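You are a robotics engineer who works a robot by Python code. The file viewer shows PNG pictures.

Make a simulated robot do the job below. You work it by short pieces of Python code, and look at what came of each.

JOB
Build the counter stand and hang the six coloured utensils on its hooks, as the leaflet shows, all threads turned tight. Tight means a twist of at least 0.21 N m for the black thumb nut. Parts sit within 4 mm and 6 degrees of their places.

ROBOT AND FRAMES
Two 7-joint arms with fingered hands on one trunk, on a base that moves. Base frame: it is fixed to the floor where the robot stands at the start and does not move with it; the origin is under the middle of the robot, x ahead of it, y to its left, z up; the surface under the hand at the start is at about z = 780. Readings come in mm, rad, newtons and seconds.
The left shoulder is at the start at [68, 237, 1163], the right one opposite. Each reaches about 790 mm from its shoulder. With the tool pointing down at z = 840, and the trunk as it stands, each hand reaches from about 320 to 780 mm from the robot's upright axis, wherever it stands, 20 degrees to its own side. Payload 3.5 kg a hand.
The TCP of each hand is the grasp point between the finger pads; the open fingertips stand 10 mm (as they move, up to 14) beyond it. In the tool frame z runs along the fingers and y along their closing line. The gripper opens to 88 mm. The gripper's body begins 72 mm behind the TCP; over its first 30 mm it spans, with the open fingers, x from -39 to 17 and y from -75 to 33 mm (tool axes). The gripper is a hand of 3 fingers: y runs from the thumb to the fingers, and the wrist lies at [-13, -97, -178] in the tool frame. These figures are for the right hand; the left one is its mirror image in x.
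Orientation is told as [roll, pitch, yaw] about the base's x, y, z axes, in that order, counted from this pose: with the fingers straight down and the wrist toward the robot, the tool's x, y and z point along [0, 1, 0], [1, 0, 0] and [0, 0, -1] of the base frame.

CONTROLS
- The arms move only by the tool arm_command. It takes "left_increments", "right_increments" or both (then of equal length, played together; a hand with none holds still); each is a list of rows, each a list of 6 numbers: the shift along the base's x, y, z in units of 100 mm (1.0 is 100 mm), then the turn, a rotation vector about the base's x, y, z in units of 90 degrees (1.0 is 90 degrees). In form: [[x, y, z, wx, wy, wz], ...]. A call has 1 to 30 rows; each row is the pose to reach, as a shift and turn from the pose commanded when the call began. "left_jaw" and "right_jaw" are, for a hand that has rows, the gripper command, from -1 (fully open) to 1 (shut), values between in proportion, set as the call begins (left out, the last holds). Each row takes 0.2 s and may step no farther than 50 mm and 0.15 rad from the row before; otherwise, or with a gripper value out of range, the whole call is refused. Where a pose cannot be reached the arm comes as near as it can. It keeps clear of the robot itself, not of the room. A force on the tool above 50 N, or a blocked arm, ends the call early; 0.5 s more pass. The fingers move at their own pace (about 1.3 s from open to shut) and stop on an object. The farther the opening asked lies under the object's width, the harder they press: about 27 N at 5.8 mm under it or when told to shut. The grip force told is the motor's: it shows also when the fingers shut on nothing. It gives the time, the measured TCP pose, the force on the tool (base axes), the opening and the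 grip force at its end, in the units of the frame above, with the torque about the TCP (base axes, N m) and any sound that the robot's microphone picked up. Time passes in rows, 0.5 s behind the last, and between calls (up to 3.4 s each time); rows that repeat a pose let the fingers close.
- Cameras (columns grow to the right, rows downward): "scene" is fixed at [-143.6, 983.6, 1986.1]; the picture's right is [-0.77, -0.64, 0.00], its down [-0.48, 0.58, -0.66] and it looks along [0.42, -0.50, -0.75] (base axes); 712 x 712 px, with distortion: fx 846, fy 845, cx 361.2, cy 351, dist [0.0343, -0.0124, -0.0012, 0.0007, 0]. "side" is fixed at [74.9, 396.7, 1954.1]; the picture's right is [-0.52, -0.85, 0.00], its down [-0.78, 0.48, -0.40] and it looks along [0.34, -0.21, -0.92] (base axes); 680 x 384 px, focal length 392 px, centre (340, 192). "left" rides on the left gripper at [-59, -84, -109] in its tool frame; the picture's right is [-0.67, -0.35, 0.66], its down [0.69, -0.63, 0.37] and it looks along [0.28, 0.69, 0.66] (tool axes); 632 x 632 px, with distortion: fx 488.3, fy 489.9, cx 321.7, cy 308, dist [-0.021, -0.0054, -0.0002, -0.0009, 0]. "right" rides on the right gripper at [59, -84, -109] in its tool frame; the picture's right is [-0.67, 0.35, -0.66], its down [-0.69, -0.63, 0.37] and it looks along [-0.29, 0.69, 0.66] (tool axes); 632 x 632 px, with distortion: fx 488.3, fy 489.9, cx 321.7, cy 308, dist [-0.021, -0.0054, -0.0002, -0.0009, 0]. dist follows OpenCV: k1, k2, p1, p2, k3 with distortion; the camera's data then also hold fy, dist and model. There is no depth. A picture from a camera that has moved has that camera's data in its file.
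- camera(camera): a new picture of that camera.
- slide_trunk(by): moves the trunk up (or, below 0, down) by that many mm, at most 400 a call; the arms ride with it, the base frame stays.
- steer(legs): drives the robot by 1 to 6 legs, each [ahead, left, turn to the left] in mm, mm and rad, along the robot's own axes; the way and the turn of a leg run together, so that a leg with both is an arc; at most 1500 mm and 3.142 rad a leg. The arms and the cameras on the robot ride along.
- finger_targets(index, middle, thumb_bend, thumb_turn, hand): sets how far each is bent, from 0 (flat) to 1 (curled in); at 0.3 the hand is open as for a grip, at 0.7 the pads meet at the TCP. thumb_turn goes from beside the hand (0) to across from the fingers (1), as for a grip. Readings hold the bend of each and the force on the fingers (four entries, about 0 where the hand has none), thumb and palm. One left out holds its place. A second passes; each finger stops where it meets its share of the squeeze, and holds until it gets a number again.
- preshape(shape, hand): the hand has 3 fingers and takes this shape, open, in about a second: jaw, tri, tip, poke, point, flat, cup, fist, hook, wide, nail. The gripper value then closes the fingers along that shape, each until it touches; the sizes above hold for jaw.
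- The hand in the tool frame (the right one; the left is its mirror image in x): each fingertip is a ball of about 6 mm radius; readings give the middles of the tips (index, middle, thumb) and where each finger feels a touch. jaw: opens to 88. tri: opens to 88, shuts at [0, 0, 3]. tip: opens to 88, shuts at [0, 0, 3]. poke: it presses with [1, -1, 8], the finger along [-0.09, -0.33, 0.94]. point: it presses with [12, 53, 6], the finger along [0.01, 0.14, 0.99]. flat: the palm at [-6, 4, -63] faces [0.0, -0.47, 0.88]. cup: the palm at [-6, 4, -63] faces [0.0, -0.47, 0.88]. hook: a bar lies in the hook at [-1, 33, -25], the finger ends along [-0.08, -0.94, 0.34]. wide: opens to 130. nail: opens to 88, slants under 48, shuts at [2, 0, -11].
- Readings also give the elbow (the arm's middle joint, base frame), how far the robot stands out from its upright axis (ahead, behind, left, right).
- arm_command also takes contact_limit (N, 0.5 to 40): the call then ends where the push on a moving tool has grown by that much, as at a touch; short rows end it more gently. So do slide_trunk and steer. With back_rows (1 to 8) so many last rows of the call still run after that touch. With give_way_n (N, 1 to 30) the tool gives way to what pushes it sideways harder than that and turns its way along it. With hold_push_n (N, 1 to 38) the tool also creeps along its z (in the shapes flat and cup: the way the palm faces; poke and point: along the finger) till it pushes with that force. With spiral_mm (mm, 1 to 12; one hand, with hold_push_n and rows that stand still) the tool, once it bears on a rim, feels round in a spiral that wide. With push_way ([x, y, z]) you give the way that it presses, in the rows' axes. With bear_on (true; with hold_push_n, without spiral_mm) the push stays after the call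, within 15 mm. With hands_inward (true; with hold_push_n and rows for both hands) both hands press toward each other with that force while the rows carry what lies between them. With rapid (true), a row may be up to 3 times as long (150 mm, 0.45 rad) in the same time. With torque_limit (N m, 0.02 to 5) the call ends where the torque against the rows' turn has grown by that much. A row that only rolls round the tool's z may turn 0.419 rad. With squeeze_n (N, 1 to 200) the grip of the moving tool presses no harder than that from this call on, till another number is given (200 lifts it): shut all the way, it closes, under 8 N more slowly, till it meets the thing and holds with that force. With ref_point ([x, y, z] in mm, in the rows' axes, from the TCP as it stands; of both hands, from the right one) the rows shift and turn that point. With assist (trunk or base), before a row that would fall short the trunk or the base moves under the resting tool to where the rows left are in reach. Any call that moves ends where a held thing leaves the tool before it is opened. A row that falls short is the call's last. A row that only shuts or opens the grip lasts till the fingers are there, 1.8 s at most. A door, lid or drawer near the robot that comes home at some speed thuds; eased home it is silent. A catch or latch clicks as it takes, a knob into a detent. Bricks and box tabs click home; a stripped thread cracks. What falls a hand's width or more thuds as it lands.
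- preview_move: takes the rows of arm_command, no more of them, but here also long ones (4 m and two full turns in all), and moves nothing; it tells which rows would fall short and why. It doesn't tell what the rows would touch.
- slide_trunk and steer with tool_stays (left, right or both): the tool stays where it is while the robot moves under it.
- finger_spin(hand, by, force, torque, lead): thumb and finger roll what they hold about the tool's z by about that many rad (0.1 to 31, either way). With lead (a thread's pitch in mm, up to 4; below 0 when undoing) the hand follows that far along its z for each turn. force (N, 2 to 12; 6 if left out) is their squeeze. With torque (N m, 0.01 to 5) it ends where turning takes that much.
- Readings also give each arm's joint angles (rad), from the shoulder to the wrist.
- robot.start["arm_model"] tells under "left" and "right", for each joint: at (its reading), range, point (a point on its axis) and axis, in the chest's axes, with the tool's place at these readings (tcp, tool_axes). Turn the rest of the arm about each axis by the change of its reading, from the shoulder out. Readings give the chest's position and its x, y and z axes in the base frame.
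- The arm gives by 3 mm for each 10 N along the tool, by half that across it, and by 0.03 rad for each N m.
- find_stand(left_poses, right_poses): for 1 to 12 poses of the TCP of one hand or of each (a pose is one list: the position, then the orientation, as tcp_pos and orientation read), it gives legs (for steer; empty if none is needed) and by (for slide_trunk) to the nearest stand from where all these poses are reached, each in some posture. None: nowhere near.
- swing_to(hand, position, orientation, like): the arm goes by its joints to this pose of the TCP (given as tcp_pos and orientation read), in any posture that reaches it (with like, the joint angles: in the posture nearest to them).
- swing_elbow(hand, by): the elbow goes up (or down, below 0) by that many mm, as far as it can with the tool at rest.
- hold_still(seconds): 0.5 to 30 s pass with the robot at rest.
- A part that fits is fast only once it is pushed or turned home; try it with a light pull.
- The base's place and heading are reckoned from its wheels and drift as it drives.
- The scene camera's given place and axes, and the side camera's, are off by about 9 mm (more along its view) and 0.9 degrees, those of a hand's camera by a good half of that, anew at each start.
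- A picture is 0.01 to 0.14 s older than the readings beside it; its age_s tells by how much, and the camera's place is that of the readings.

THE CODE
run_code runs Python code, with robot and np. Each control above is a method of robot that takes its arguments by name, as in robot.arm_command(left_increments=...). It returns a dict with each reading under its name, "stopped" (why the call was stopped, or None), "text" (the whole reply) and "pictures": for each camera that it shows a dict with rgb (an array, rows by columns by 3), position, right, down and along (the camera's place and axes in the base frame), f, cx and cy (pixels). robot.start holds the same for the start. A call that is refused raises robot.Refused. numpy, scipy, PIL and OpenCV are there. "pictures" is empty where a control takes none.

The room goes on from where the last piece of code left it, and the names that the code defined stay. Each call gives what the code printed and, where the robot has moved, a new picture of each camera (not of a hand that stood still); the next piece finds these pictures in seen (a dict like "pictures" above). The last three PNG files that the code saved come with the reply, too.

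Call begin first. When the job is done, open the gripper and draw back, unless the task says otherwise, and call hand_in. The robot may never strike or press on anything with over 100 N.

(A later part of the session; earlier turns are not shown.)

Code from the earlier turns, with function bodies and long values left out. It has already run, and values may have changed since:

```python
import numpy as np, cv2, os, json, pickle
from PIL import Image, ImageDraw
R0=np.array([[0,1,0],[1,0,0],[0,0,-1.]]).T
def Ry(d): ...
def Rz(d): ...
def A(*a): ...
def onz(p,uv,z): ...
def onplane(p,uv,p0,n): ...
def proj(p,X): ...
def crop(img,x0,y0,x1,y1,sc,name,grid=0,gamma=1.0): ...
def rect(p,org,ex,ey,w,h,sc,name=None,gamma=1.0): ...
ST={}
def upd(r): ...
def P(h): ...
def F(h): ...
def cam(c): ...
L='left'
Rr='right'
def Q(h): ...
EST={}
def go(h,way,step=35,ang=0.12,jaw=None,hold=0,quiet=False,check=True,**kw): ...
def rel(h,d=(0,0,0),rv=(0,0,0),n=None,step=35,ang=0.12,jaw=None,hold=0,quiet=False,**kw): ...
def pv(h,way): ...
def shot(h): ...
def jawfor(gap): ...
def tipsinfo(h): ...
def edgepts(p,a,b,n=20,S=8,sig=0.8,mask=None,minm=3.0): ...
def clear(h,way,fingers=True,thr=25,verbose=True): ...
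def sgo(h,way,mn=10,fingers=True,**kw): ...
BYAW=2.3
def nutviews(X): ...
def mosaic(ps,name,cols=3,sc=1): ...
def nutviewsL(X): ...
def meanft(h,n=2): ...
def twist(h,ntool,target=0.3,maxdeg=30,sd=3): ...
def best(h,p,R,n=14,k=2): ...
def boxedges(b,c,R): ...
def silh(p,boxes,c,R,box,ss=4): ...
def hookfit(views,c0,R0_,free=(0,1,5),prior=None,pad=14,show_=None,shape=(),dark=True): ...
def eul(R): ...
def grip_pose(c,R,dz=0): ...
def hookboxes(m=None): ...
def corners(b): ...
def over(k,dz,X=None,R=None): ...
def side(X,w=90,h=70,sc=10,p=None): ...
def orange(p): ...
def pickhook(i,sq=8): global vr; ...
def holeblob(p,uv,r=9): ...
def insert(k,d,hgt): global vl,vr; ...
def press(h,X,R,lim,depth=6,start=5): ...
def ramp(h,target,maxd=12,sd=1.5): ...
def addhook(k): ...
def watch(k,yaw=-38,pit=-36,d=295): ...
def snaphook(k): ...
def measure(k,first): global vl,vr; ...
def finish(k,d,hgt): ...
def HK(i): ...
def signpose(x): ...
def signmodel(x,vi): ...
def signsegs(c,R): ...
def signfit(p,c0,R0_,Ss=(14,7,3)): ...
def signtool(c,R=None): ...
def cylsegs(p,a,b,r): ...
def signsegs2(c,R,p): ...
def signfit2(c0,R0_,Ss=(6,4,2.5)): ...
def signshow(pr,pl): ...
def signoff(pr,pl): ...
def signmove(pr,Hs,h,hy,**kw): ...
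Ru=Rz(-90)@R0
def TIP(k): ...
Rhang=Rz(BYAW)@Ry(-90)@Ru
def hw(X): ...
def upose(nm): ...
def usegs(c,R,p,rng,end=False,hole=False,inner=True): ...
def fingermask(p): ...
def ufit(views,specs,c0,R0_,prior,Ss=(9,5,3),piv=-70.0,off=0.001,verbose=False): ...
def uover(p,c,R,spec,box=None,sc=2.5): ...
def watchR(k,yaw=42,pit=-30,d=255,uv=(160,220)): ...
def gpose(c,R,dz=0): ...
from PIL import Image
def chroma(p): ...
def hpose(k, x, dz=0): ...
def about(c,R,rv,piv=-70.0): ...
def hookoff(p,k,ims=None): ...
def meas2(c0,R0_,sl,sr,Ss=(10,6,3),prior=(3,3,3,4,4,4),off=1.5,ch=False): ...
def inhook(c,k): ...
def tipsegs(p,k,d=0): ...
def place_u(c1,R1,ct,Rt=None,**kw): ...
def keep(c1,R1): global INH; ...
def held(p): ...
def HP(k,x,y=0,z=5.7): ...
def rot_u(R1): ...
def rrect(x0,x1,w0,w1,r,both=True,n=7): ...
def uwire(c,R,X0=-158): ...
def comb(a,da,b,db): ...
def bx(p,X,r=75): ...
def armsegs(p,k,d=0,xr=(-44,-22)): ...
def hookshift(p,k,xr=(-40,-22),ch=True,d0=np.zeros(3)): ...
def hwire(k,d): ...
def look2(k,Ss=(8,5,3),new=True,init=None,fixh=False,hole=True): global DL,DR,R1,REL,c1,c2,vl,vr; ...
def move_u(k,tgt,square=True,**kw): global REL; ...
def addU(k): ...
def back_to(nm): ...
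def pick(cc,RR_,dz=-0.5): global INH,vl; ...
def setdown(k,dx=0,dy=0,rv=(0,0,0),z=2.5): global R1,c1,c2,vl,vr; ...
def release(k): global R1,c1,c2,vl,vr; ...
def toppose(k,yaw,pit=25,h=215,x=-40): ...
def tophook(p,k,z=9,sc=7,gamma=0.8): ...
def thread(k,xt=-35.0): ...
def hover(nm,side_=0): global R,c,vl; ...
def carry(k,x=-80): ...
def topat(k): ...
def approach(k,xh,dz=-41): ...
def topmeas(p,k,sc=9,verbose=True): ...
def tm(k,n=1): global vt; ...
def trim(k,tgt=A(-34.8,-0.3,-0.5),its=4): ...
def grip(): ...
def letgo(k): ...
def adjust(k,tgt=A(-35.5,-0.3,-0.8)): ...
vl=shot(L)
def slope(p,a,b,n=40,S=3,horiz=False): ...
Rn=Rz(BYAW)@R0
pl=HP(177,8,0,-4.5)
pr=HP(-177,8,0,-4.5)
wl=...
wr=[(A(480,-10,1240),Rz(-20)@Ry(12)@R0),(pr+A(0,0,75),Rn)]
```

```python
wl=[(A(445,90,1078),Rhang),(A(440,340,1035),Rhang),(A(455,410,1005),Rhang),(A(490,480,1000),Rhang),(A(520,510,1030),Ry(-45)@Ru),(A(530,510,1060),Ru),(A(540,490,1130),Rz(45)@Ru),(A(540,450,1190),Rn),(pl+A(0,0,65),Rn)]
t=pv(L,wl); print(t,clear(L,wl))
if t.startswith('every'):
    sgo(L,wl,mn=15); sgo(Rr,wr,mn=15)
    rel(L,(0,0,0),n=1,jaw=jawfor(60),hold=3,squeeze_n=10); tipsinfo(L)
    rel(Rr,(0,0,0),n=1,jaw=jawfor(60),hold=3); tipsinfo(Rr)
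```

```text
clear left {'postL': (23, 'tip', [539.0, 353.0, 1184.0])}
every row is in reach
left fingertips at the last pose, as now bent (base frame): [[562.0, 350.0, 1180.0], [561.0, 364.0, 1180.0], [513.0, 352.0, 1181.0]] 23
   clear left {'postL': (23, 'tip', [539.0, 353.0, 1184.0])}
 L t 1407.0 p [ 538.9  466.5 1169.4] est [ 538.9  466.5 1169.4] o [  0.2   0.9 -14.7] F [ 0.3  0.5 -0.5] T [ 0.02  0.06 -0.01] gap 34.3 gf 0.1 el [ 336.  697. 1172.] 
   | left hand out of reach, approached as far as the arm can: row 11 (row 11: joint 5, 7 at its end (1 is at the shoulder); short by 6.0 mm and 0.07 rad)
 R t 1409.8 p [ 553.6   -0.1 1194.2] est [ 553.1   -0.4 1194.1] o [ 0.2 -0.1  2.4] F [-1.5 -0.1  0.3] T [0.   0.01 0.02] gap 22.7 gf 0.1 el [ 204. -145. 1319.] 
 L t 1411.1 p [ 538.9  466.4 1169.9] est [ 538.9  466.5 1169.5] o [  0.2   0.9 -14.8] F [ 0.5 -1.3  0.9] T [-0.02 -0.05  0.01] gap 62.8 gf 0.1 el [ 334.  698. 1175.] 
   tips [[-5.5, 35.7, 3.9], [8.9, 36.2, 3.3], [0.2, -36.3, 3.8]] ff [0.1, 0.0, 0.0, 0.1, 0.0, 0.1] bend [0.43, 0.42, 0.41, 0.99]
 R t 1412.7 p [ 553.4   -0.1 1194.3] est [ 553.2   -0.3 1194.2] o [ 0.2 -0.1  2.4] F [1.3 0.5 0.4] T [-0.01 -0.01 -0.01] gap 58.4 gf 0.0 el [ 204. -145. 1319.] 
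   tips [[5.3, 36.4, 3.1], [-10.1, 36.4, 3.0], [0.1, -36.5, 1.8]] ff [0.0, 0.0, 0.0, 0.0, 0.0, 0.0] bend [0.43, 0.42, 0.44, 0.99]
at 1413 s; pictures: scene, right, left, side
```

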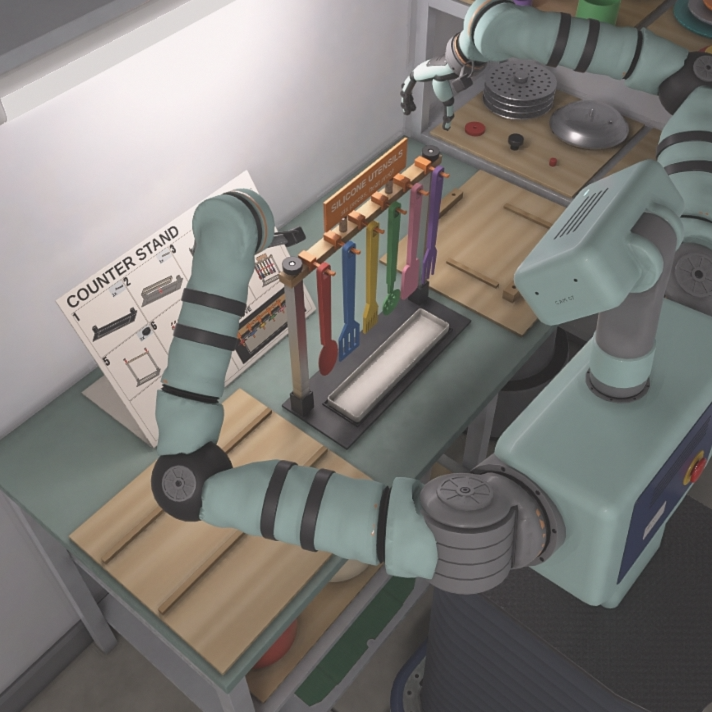

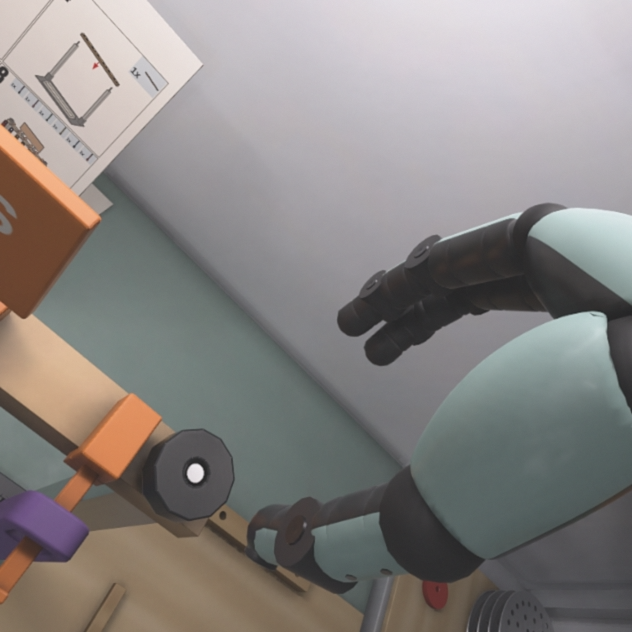

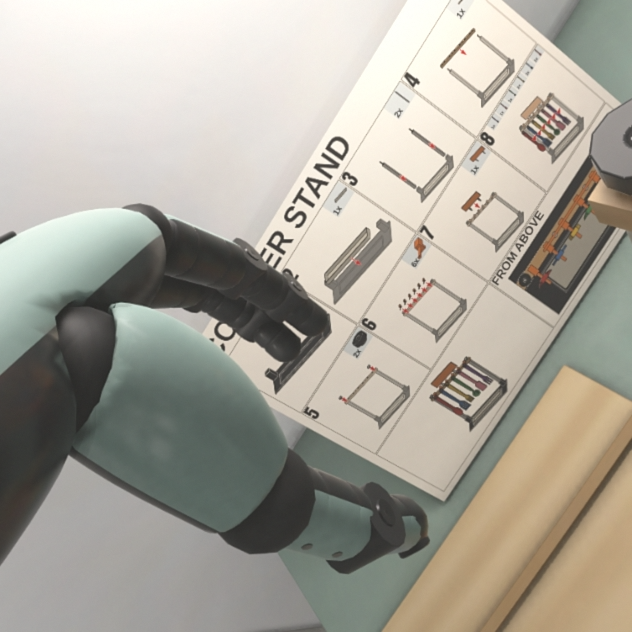

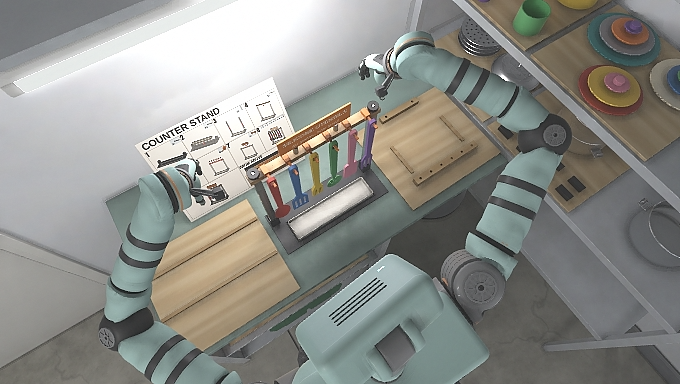

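```python
print(Q(L).round(2))
for yw in(-25,-35,-45):
    Rl=Rz(yw)@R0; th=HP(177,-28,0,-7.5); pl=th-Rl@A(0.2,-36.3,3.5)
    w=[(A(535,440,1185),Rl),(pl+A(0,0,65),Rl),(pl,Rl),(pl+Rz(BYAW)@A(16,0,0),Rl)]
    t=pv(L,w); print(yw,pl.round(1),t)
    clear(L,w,thr=30)
```

```text
[ 1.42  0.84 -0.51  1.75 -2.84  2.24  3.03]
-25 [ 535.5  336.3 1119.6] left hand would fall short: row 5, 6, 7, 8 (row 5: joint 5, 7 at its end (1 is at the shoulder); short by 13.0 mm and 0.017 rad; another posture of the arm reaches the last pose; with assist the robot looks for a place from which the rows are in reach)
left fingertips at the last pose, as now bent (base frame): [[583.0, 317.0, 1116.0], [589.0, 330.0, 1116.0], [519.0, 353.0, 1117.0]]
   clear left {'postL': (-9, 'tip', [552.0, 337.0, 1120.0]), 'bar': (-9, 'tip', [552.0, 337.0, 1120.0]), 'hook145': (19, 'tip', [536.0, 336.0, 1141.0]), 'sign2': (27, 'palm', [536.0, 336.0, 1120.0]), 'u145': (14, 'tip', [536.0, 336.0, 1120.0])}
-35 [ 532.3  330.8 1119.6] every row is in reach
left fingertips at the last pose, as now bent (base frame): [[576.0, 306.0, 1116.0], [584.0, 318.0, 1116.0], [519.0, 353.0, 1117.0]]
   clear left {'postL': (-9, 'tip', [548.0, 331.0, 1120.0]), 'bar': (-9, 'tip', [548.0, 331.0, 1120.0]), 'hook145': (16, 'tip', [532.0, 331.0, 1141.0]), 'sign0': (20, 'fing', [532.0, 331.0, 1120.0]), 'sign1': (20, 'fing', [532.0, 331.0, 1141.0]), 'sign2': (19, 'palm', [532.0, 331.0, 1120.0]), 'u145': (14, 'tip', [532.0, 331.0, 1120.0])}
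-45 [ 528.2  326.  1119.6] every row is in reach
left fingertips at the last pose, as now bent (base frame): [[567.0, 297.0, 1116.0], [577.0, 307.0, 1116.0], [520.0, 353.0, 1117.0]]
   clear left {'postL': (-9, 'tip', [544.0, 327.0, 1120.0]), 'bar': (-9, 'tip', [544.0, 327.0, 1120.0]), 'hook145': (16, 'tip', [528.0, 326.0, 1141.0]), 'hook87': (18, 'fing', [528.0, 326.0, 1120.0]), 'sign0': (7, 'fing', [528.0, 326.0, 1141.0]), 'sign1': (7, 'fing', [528.0, 326.0, 1141.0]), 'sign2': (6, 'fing', [528.0, 326.0, 1163.0]), 'u145': (14, 'tip', [528.0, 326.0, 1120.0])}
at 1413 s; pictures: scene, side
```

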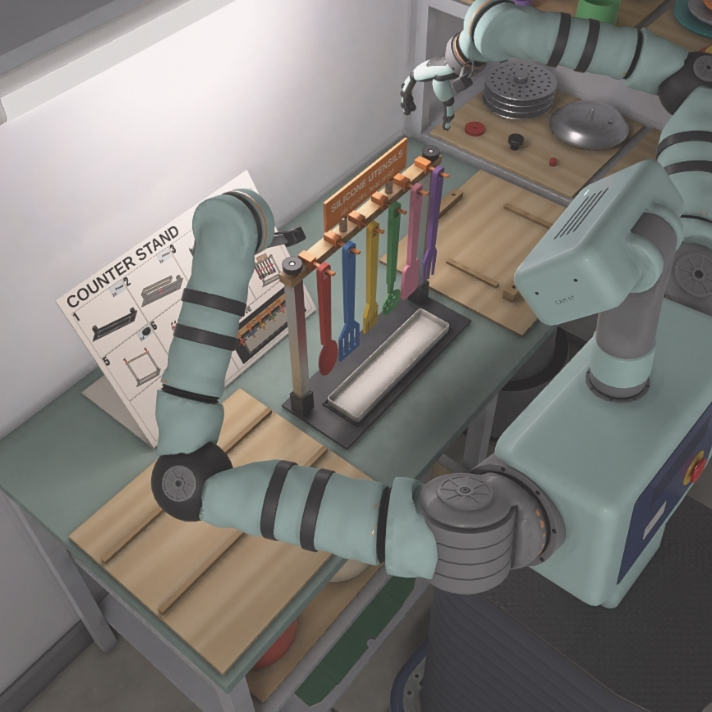

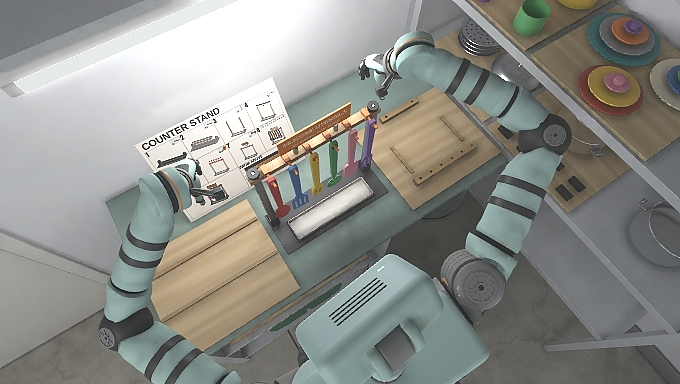

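```python
Rl=Rz(BYAW+10)@Ru; ball=HP(174,-31,0,5); pl=ball-Rl@A(8.9,36.2,3.3); print(pl)
w=[(A(530,470,1175),Rz(30)@Ru),(A(510,440,1180),Rl),(pl+A(0,0,45),Rl)]
print(pv(L,w+[(pl,Rl),(pl+A(18,0,0),Rl)]),clear(L,w+[(pl,Rl)]))
sgo(L,w,mn=15); print(Q(L).round(2))
vl=shot(L); vr=shot(Rr)
print('right nut',inhook(onz(vr,(195,473),1135),-172))
def nutv(p,k):
    X=Rz(BYAW)@A(1,0,0); Y=Rz(BYAW)@A(0,1,0); sc=7
    im=Image.fromarray(rect(p,HP(k,40,40,12),-Y,-X,80,90,sc,gamma=0.8)); d=ImageDraw.Draw(im)
    d.ellipse([25*sc,25*sc,55*sc,55*sc],outline=(0,255,255)); return im
mosaic([nutv(vl,172),nutv(vr,-172)],'b.png',2)
```

```text
[ 483.435  382.189 1131.9  ]
   clear left {'postL': (6, 'fing', [483.0, 382.0, 1132.0]), 'bar': (12, 'tip', [483.0, 382.0, 1132.0]), 'hook145': (13, 'tip', [483.0, 382.0, 1132.0]), 'u145': (11, 'tip', [483.0, 382.0, 1132.0])}
every row is in reach
left fingertips at the last pose, as now bent (base frame): [[505.0, 346.0, 1129.0], [519.0, 349.0, 1129.0], [495.0, 418.0, 1129.0]] 6
   clear left {'postL': (24, 'tip', [492.0, 401.0, 1178.0])}
 L t 1415.7 p [ 483.6  379.5 1177.7] est [ 483.5  381.5 1177.1] o [ -0.3   0.  -77.9] F [-0.3  0.8  0. ] T [-0.02  0.01  0.01] gap 62.8 gf 0.0 el [ 355.  649. 1158.] 
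[ 1.42  0.65 -0.4   1.61 -2.32  2.14  2.22]
right nut [-4.951 -0.881 11.4  ]
at 1416 s; pictures: scene, left, side, b.png
```

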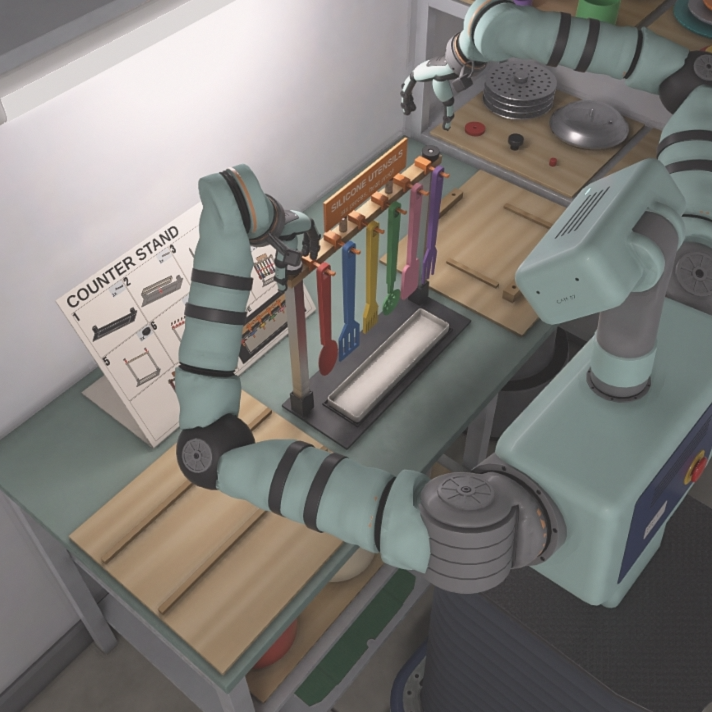

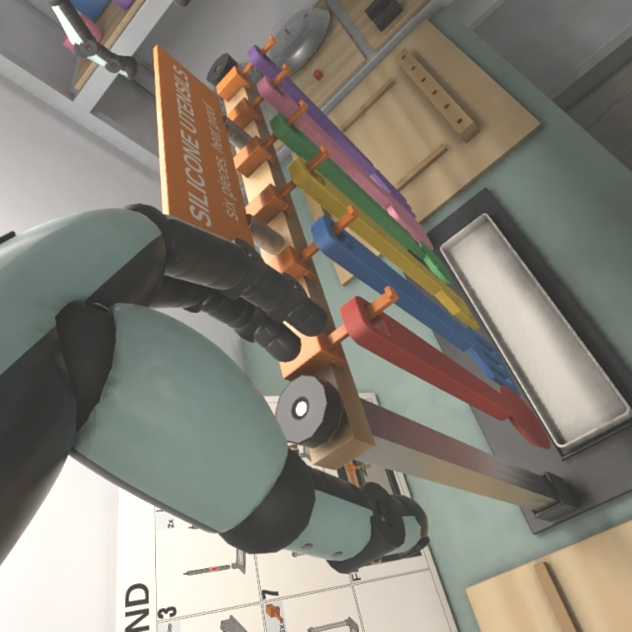

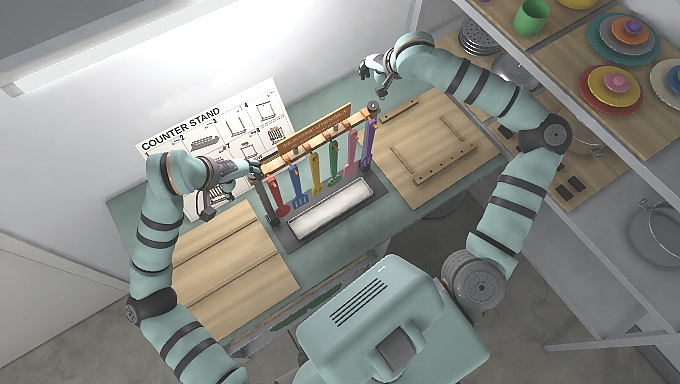

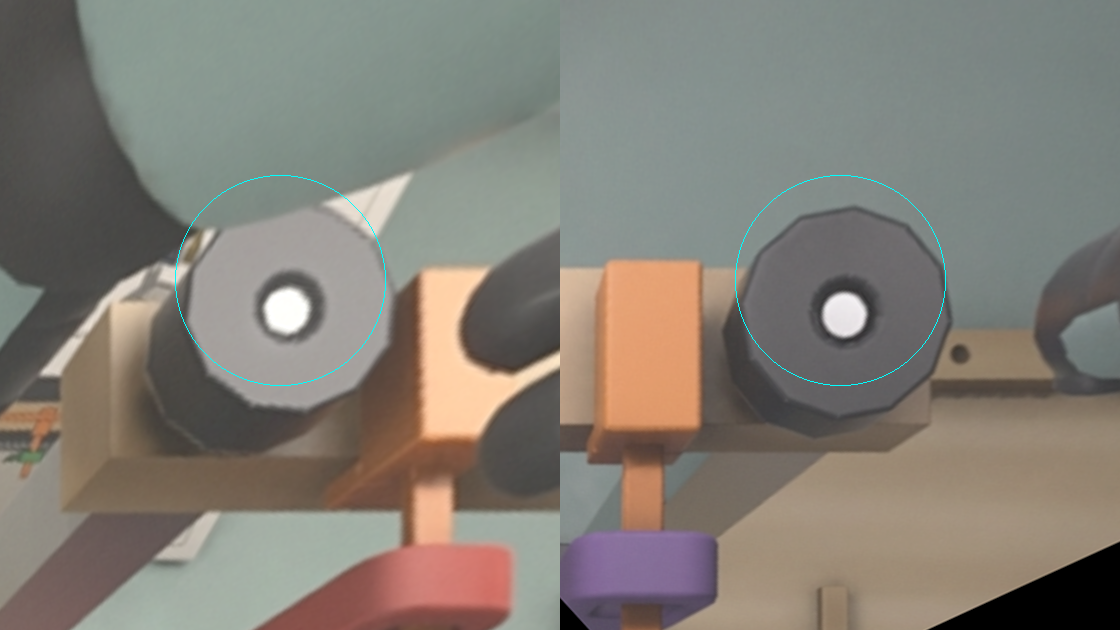

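```python
pl=HP(173,-31,0,5.5)-Rl@A(8.9,36.2,3.3); pr=HP(-173,5,0,7.5)
r=go(L,(pl,Rl),step=6,contact_limit=2); tipsinfo(L); assert not r['stopped']
go(Rr,(pr+A(0,0,30),Rn),step=15,quiet=True)
r=go(Rr,(pr,Rn),step=6,contact_limit=2); tipsinfo(Rr)
vl=shot(L); vr=shot(Rr); S0=cam('scene')
crop(S0,260,110,480,330,4,'b.png',grid=20)
```

```text
L t 1417.9 p [ 484.5  380.8 1133.9] est [ 483.7  381.1 1132.8] o [ -0.3   0.  -77.9] F [-0.1 -0.3 -0.2] T [ 0.01 -0.01 -0.02] gap 62.8 gf 0.0 el [ 349.  656. 1126.] 
   tips [[-5.5, 35.7, 3.9], [8.9, 36.2, 3.3], [0.2, -36.3, 3.8]] ff [0.1, 0.0, 0.0, 0.0, 0.0, 0.1] bend [0.43, 0.42, 0.41, 0.99]
 R t 1420.4 p [ 548.9    3.5 1131.7] est [ 549.5    3.5 1131.2] o [ 0.2 -0.1  2.4] F [ 0.4 -0.3 -0.4] T [ 0.02  0.01 -0.01] gap 58.4 gf 0.0 el [ 199. -154. 1301.] 
   tips [[5.3, 36.4, 3.1], [-10.1, 36.4, 3.0], [0.1, -36.5, 1.8]] ff [0.0, 0.1, 0.0, 0.0, 0.0, 0.0] bend [0.43, 0.42, 0.44, 0.99]
at 1420 s; pictures: scene, right, left, side, b.png
```

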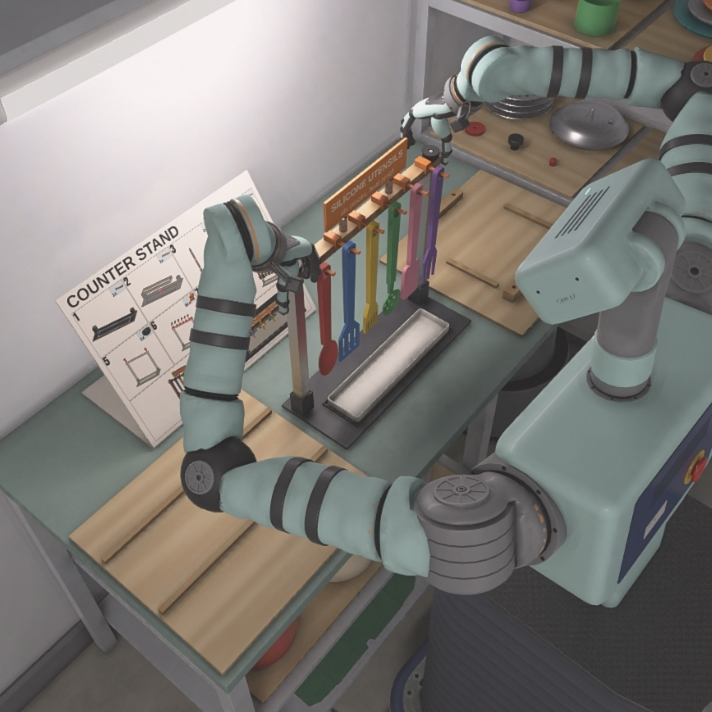

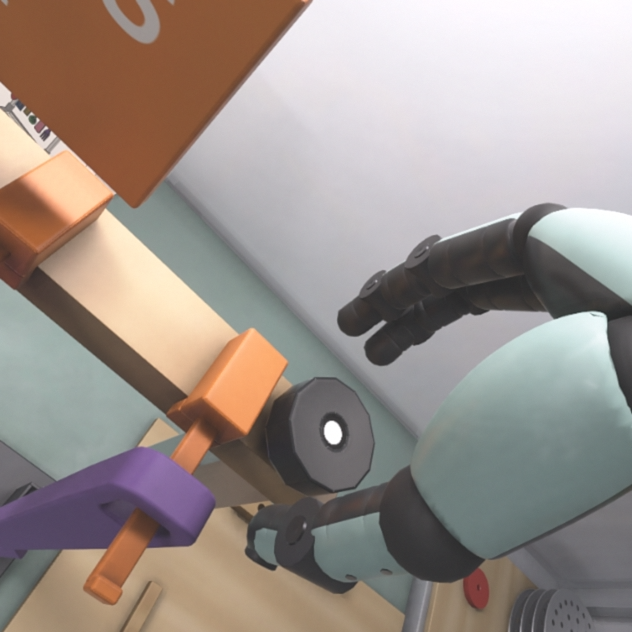

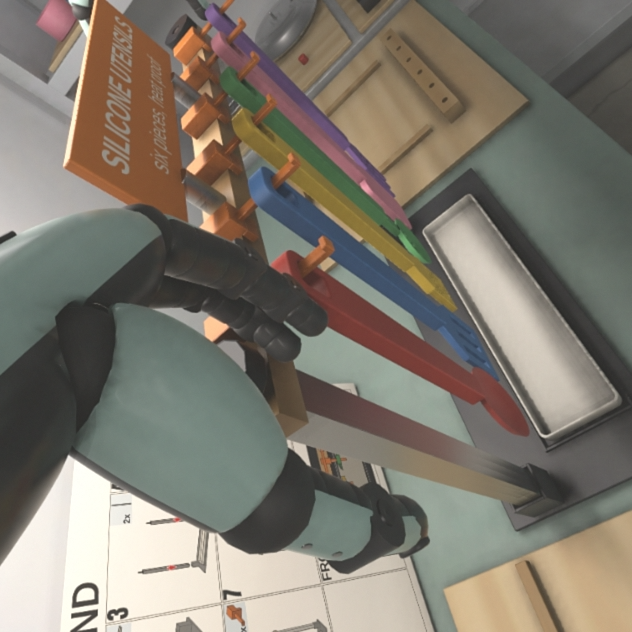

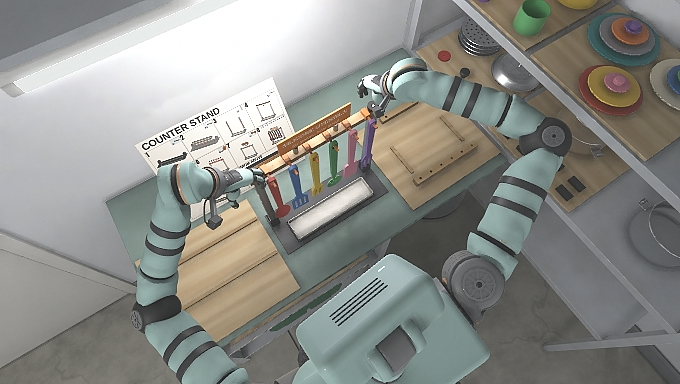

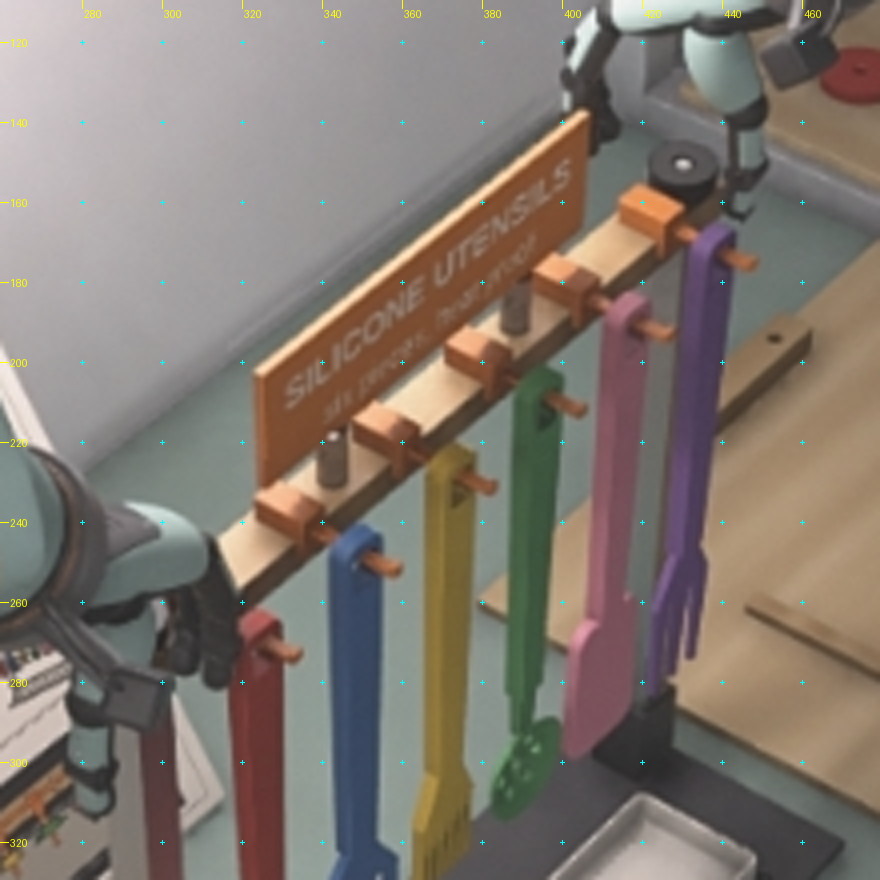

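```python
def shift(a,b,uv,r=9):
    x,y=uv; g=lambda p:cv2.GaussianBlur(p['rgb'].astype(np.float32),(0,0),0.8)
    ga,gb=g(a),g(b); T=ga[y-r:y+r+1,x-r:x+r+1]; m=cv2.matchTemplate(gb[y-r-9:y+r+10,x-r-9:x+r+10],T,cv2.TM_CCOEFF_NORMED)
    j,i=np.unravel_index(np.argmax(m),m.shape); j=min(max(j,1),17); i=min(max(i,1),17)
    f=lambda u,v,w:0.5*(u-w)/(u-2*v+w)
    return A(i-9+f(m[j,i-1],m[j,i],m[j,i+1]),j-9+f(m[j-1,i],m[j,i],m[j+1,i]))
def bardx(s):
    out=[]
    for k_,uv in((87,(332,238)),(-87,(402,182))):
        J=proj(S0,HP(k_,1,0,8))-proj(S0,HP(k_,0,0,8)); out.append(float(shift(S0,s,uv,7)@J/(J@J)))
    l=out[0]+(out[0]-out[1])*85/174; r_=out[1]-(out[0]-out[1])*85/174
    return A(l,r_), np.r_[shift(S0,s,(348,440),9),shift(S0,s,(462,321),9)]
def both(dl,dr,n=1,hold=2):
    u=Rz(BYAW)@A(1,0,0)
    rows=lambda d:[list(u*d*i/n/100)+[0,0,0] for i in range(1,n+1)]+[list(u*d/100)+[0,0,0]]*hold
    r=upd(robot.arm_command(left_increments=rows(dl),right_increments=rows(dr)))
    for h,d in((L,dl),(Rr,dr)): EST[h]=(EST[h][0]+u*d,EST[h][1])
    d,b=bardx(r['pictures']['scene'])
    fl=max(ST['left_finger forces']); fr=max(ST['right_finger forces'])
    print('xL %.1f xR %.1f'%(P(L)[0],P(Rr)[0]),'F',F(L).round(1),F(Rr).round(1),'finger',fl,fr,'bar',d.round(1),'base px',b.round(1))
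    return d,fl,fr
tl=tr=0
for i in range(9):
    d,fl,fr=both(1.0,1.0); tl+=1; tr+=1
    if max(fl,fr)>1.5 or d.max()>2: break
```

```text
Traceback (most recent call last):
  File "code273", line 24, in <module>
    d,fl,fr=both(1.0,1.0); tl+=1; tr+=1
            ~~~~^^^^^^^^^
  File "code273", line 18, in both
    d,b=bardx(r['pictures']['scene'])
              ~~~~~~~~~~~~~^^^^^^^^^
KeyError: 'scene'
at 1421 s; pictures: scene, side
```

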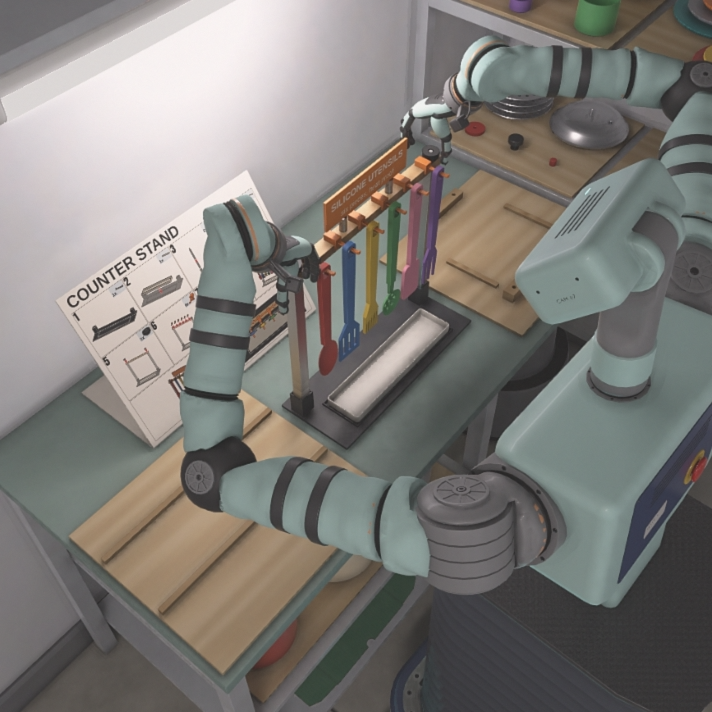

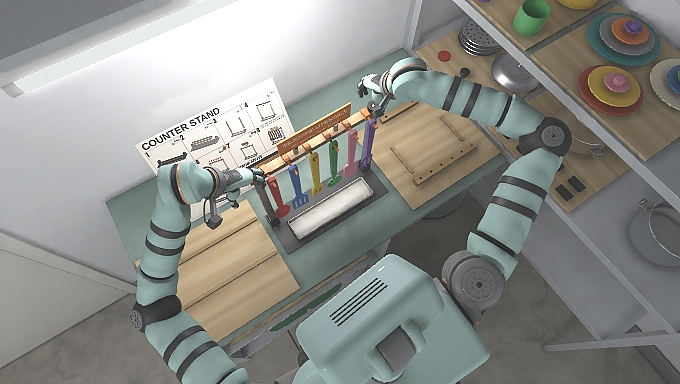

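```python
def both(dl,dr,n=1,hold=2):
    u=Rz(BYAW)@A(1,0,0)
    rows=lambda d:[list(u*d*i/n/100)+[0,0,0] for i in range(1,n+1)]+[list(u*d/100)+[0,0,0]]*hold
    r=upd(robot.arm_command(left_increments=rows(dl),right_increments=rows(dr)))
    for h,d in((L,dl),(Rr,dr)): EST[h]=(EST[h][0]+u*d,EST[h][1])
    fl=max(ST['left_finger forces']); fr=max(ST['right_finger forces']); Fl,Fr=F(L),F(Rr)
    d,b=bardx(cam('scene'))
    print('xL %.1f xR %.1f'%(P(L)[0],P(Rr)[0]),'F',Fl.round(1),Fr.round(1),'finger',fl,fr,'bar',d.round(1),'base px',b.round(1))
    return d,fl,fr
tl=tr=1
for i in range(8):
    d,fl,fr=both(1.0,1.0); tl+=1; tr+=1
    if max(fl,fr)>1.5 or d.max()>2: break
```

```text
xL 485.7 xR 551.4 F [0.8 0.6 0.2] [-0.5  0.4  0.3] finger 0.1 0.1 bar [-0.  -0.1] base px [-0.   0.   0.1  0. ]
xL 486.9 xR 552.0 F [-0.3  0.3  0. ] [ 0.9 -0.9 -0.1] finger 0.1 0.1 bar [-0.  0.] base px [ 0.1  0.1  0.  -0. ]
xL 487.7 xR 553.2 F [-0.9 -0.4 -0.2] [-0.6  0.   0. ] finger 0.1 0.1 bar [-0.1 -0.1] base px [ 0.1  0.   0.  -0. ]
xL 489.2 xR 554.2 F [ 0.1 -0.2 -0.4] [ 0.1 -0.1 -0.2] finger 0.2 0.1 bar [0.9 0.6] base px [-0. -0.  0. -0.]
xL 489.6 xR 555.1 F [-0.2  0.1  0.5] [ 0.9 -0.4 -0.4] finger 0.1 0.1 bar [2.4 1.9] base px [-0.  0.  0. -0.]
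at 1425 s; pictures: scene, right, left, side
```

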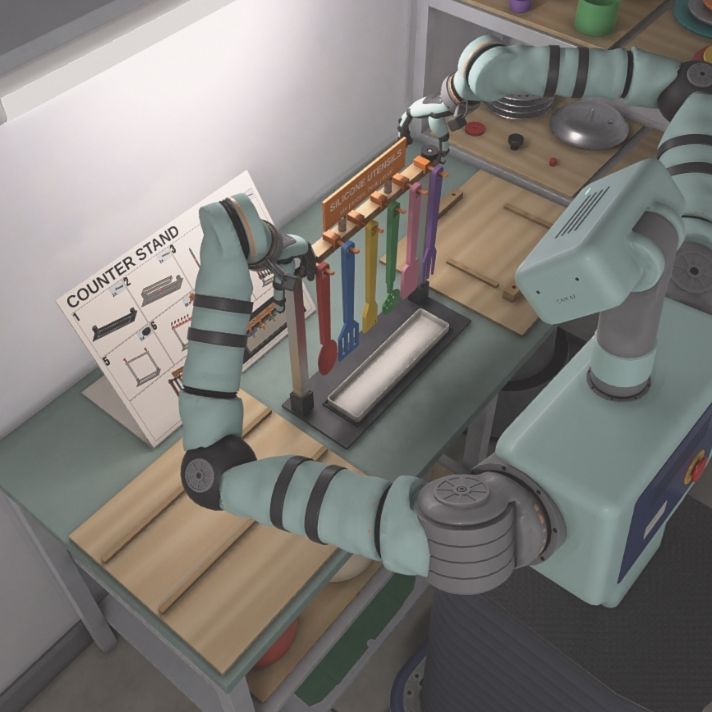

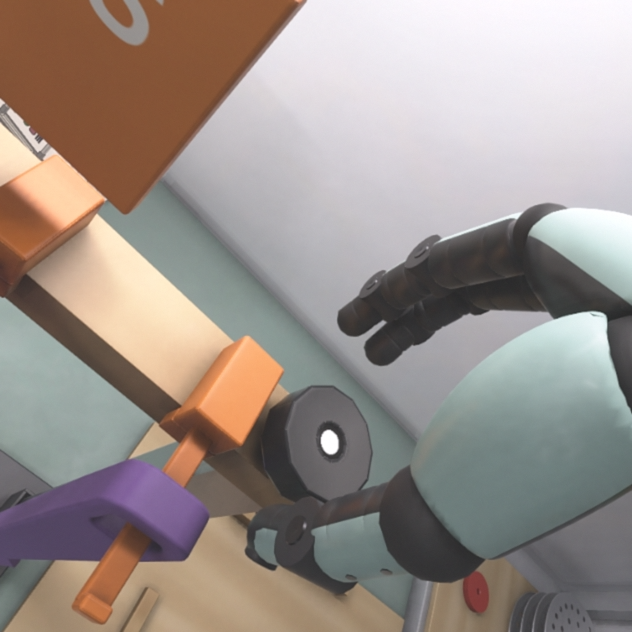

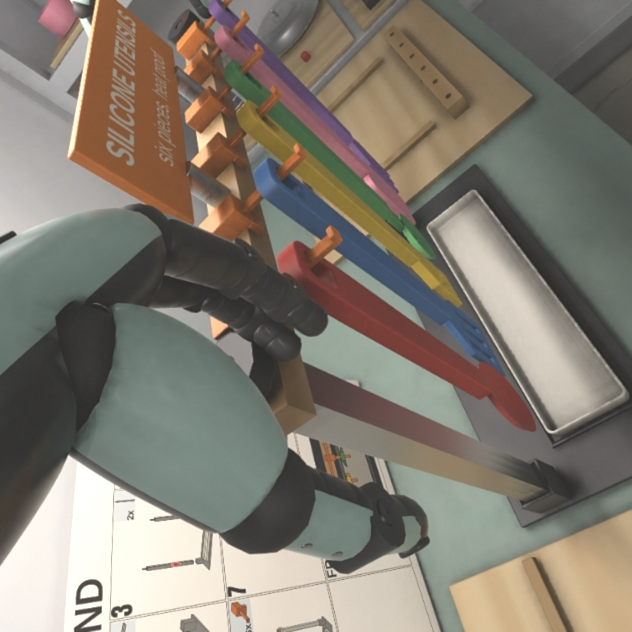

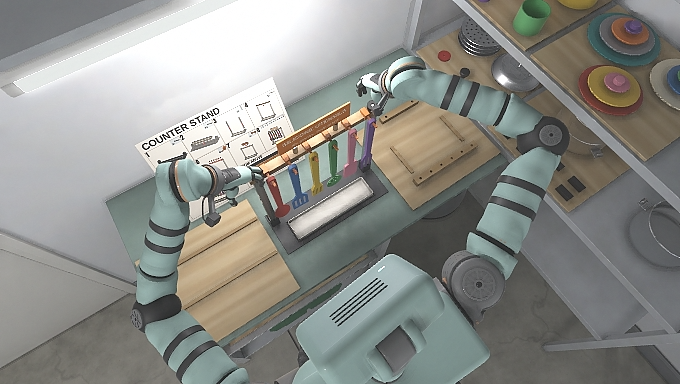

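```python
for i in range(10):
    d,fl,fr=both(1.0,1.0); tl+=1; tr+=1
    if max(fl,fr)>1.2 or d.mean()>9.3: break
print(tl,tr)
```

```text
xL 491.9 xR 556.3 F [ 0.1 -0.1  1.2] [-0.9  0.2  0.7] finger 0.2 0.1 bar [3.2 3.3] base px [-0.1 -0.1  0.  -0.1]
xL 493.0 xR 556.7 F [-0.6  0.3  0.7] [-0.1  0.7  0.7] finger 0.1 0.1 bar [3.9 3.8] base px [-0.   0.   0.  -0.1]
xL 492.8 xR 558.8 F [0.3 0.2 0.1] [ 0.7 -0.3 -1.4] finger 0.3 0.1 bar [4.8 4.9] base px [-0.1 -0.1 -0.  -0.1]
xL 493.3 xR 558.9 F [ 0.  -1.3 -0.4] [-0.2  1.1  1.2] finger 0.5 0.1 bar [6.1 5. ] base px [-0.1 -0.1 -0.  -0.1]
xL 495.5 xR 559.4 F [-0.9 -0.8 -0.2] [ 0.3 -0.4  0.7] finger 1.1 0.1 bar [7.3 6.5] base px [-0.  -0.  -0.  -0.1]
xL 496.9 xR 562.6 F [-1.2 -1.3  0. ] [-0.6  0.1  0.9] finger 1.0 0.1 bar [7.9 7.7] base px [-0.1 -0.1 -0.  -0.1]
xL 497.2 xR 562.5 F [-1.1 -0.2  0. ] [ 0.2  0.3 -0.2] finger 1.0 0.1 bar [8.  7.8] base px [ 0.  -0.  -0.1 -0.1]
xL 499.8 xR 563.0 F [-0.4 -0.4  0.3] [-0.1  0.1 -1. ] finger 1.0 0.1 bar [10.7 10.2] base px [ 0.1  0.1 -0.  -0.1]
14 14
at 1431 s; pictures: scene, right, left, side
```

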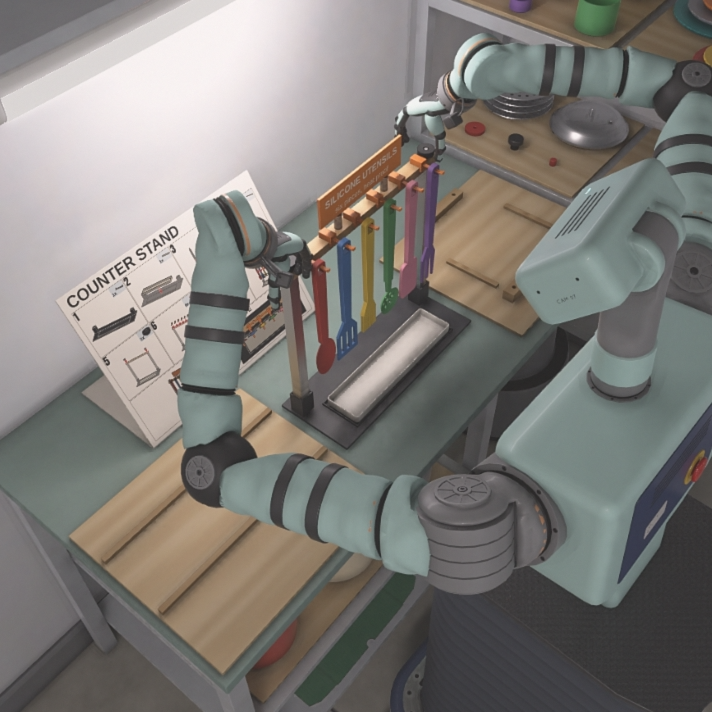

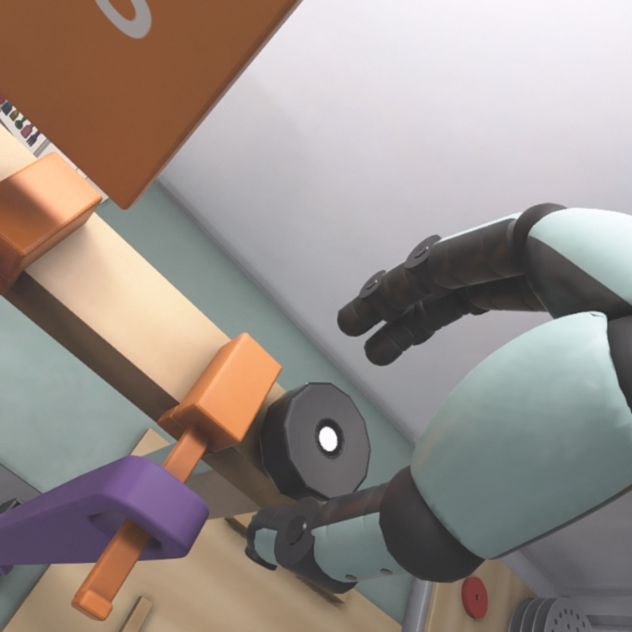

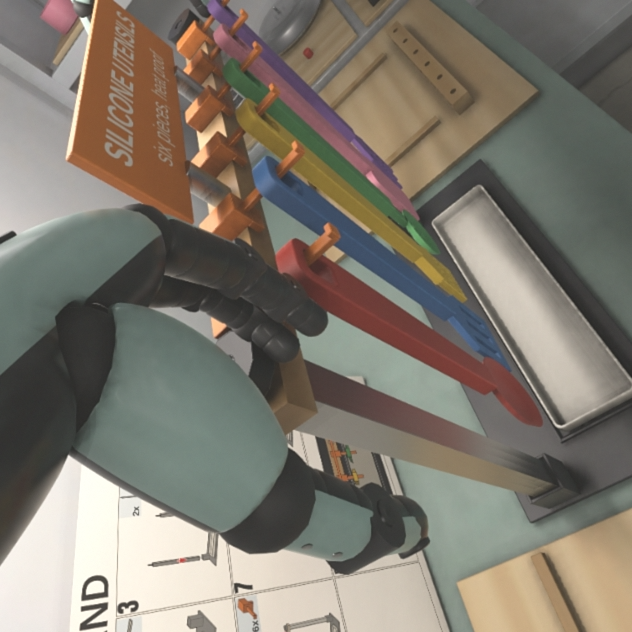

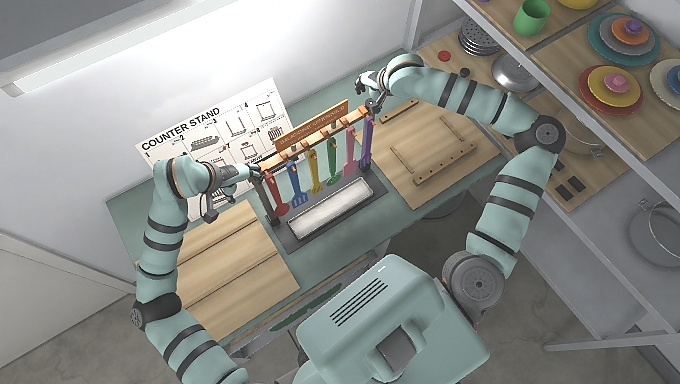

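```python
for i in range(13):
    d,fl,fr=both(-1.0,-1.0); tl-=1; tr-=1
upd(robot.hold_still(seconds=10)); print('after 10 s',bardx(cam('scene')))
```

```text
xL 497.6 xR 563.1 F [-1.   0.6  0.5] [-0.2  0.3 -0.4] finger 0.7 0.1 bar [10.   8.6] base px [ 0.   0.  -0.  -0.1]
xL 496.8 xR 561.7 F [-0.2 -0.3  0. ] [-0.4  0.7 -0.4] finger 0.6 0.1 bar [9.8 8.6] base px [-0.1 -0.1  0.  -0.1]
xL 494.9 xR 559.6 F [-0.5 -0.4 -0.1] [0.1 0.1 0.2] finger 0.5 0.1 bar [7.4 6.6] base px [-0.2 -0.1 -0.  -0.1]
xL 494.7 xR 559.3 F [-0.8  0.9  0.3] [-0.7 -0.3  0.5] finger 0.6 0.0 bar [7.2 6.4] base px [-0.1 -0.  -0.  -0.1]
xL 494.9 xR 558.6 F [-0.4  0.1 -0.1] [-0.4 -0.4  0.5] finger 0.3 0.0 bar [6.1 4.7] base px [-0.1 -0.  -0.1 -0.1]
xL 493.5 xR 556.2 F [-0.4 -0.8 -0.2] [ 0.2 -0.6  0. ] finger 0.2 0.1 bar [4.6 4.4] base px [-0.1 -0.1 -0.  -0.1]
xL 491.9 xR 556.8 F [-0.1 -0.4  0.5] [ 0.1 -0.3  0.8] finger 0.1 0.1 bar [4.1 3.8] base px [ 0.  0. -0. -0.]
xL 491.1 xR 555.5 F [-0.3 -0.2 -0.8] [-0.3 -0.3 -0.4] finger 0.1 0.1 bar [3.5 3.3] base px [ 0.   0.1  0.  -0.1]
xL 489.3 xR 553.1 F [-0.3  0.6  0.5] [ 0.1 -0.3 -0.6] finger 0.1 0.0 bar [2.9 2.5] base px [ 0.  0.  0. -0.]
xL 488.6 xR 553.8 F [-1.3  0.6 -0.4] [ 0.  -0.1 -0.7] finger 0.1 0.0 bar [2.9 2.5] base px [ 0.  0.  0. -0.]
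xL 487.6 xR 550.7 F [-0.1 -0.4  0.5] [-0.2 -0.8  0.1] finger 0.1 0.1 bar [2.9 2.5] base px [-0.1 -0.   0.  -0.1]
xL 485.9 xR 551.5 F [-0.3  0.6  0.3] [-0.2 -0.4  0.4] finger 0.0 0.1 bar [2.9 2.4] base px [-0.1 -0.  -0.  -0. ]
xL 485.9 xR 549.3 F [ 0.2  0.4 -0.1] [ 0.4 -0.7 -0.1] finger 0.1 0.1 bar [2.8 2.5] base px [-0.1 -0.   0.  -0. ]
after 10 s (array([2.835, 2.484]), array([-0.07 , -0.022,  0.016, -0.029]))
at 1450 s; pictures: scene, right, left, side
```

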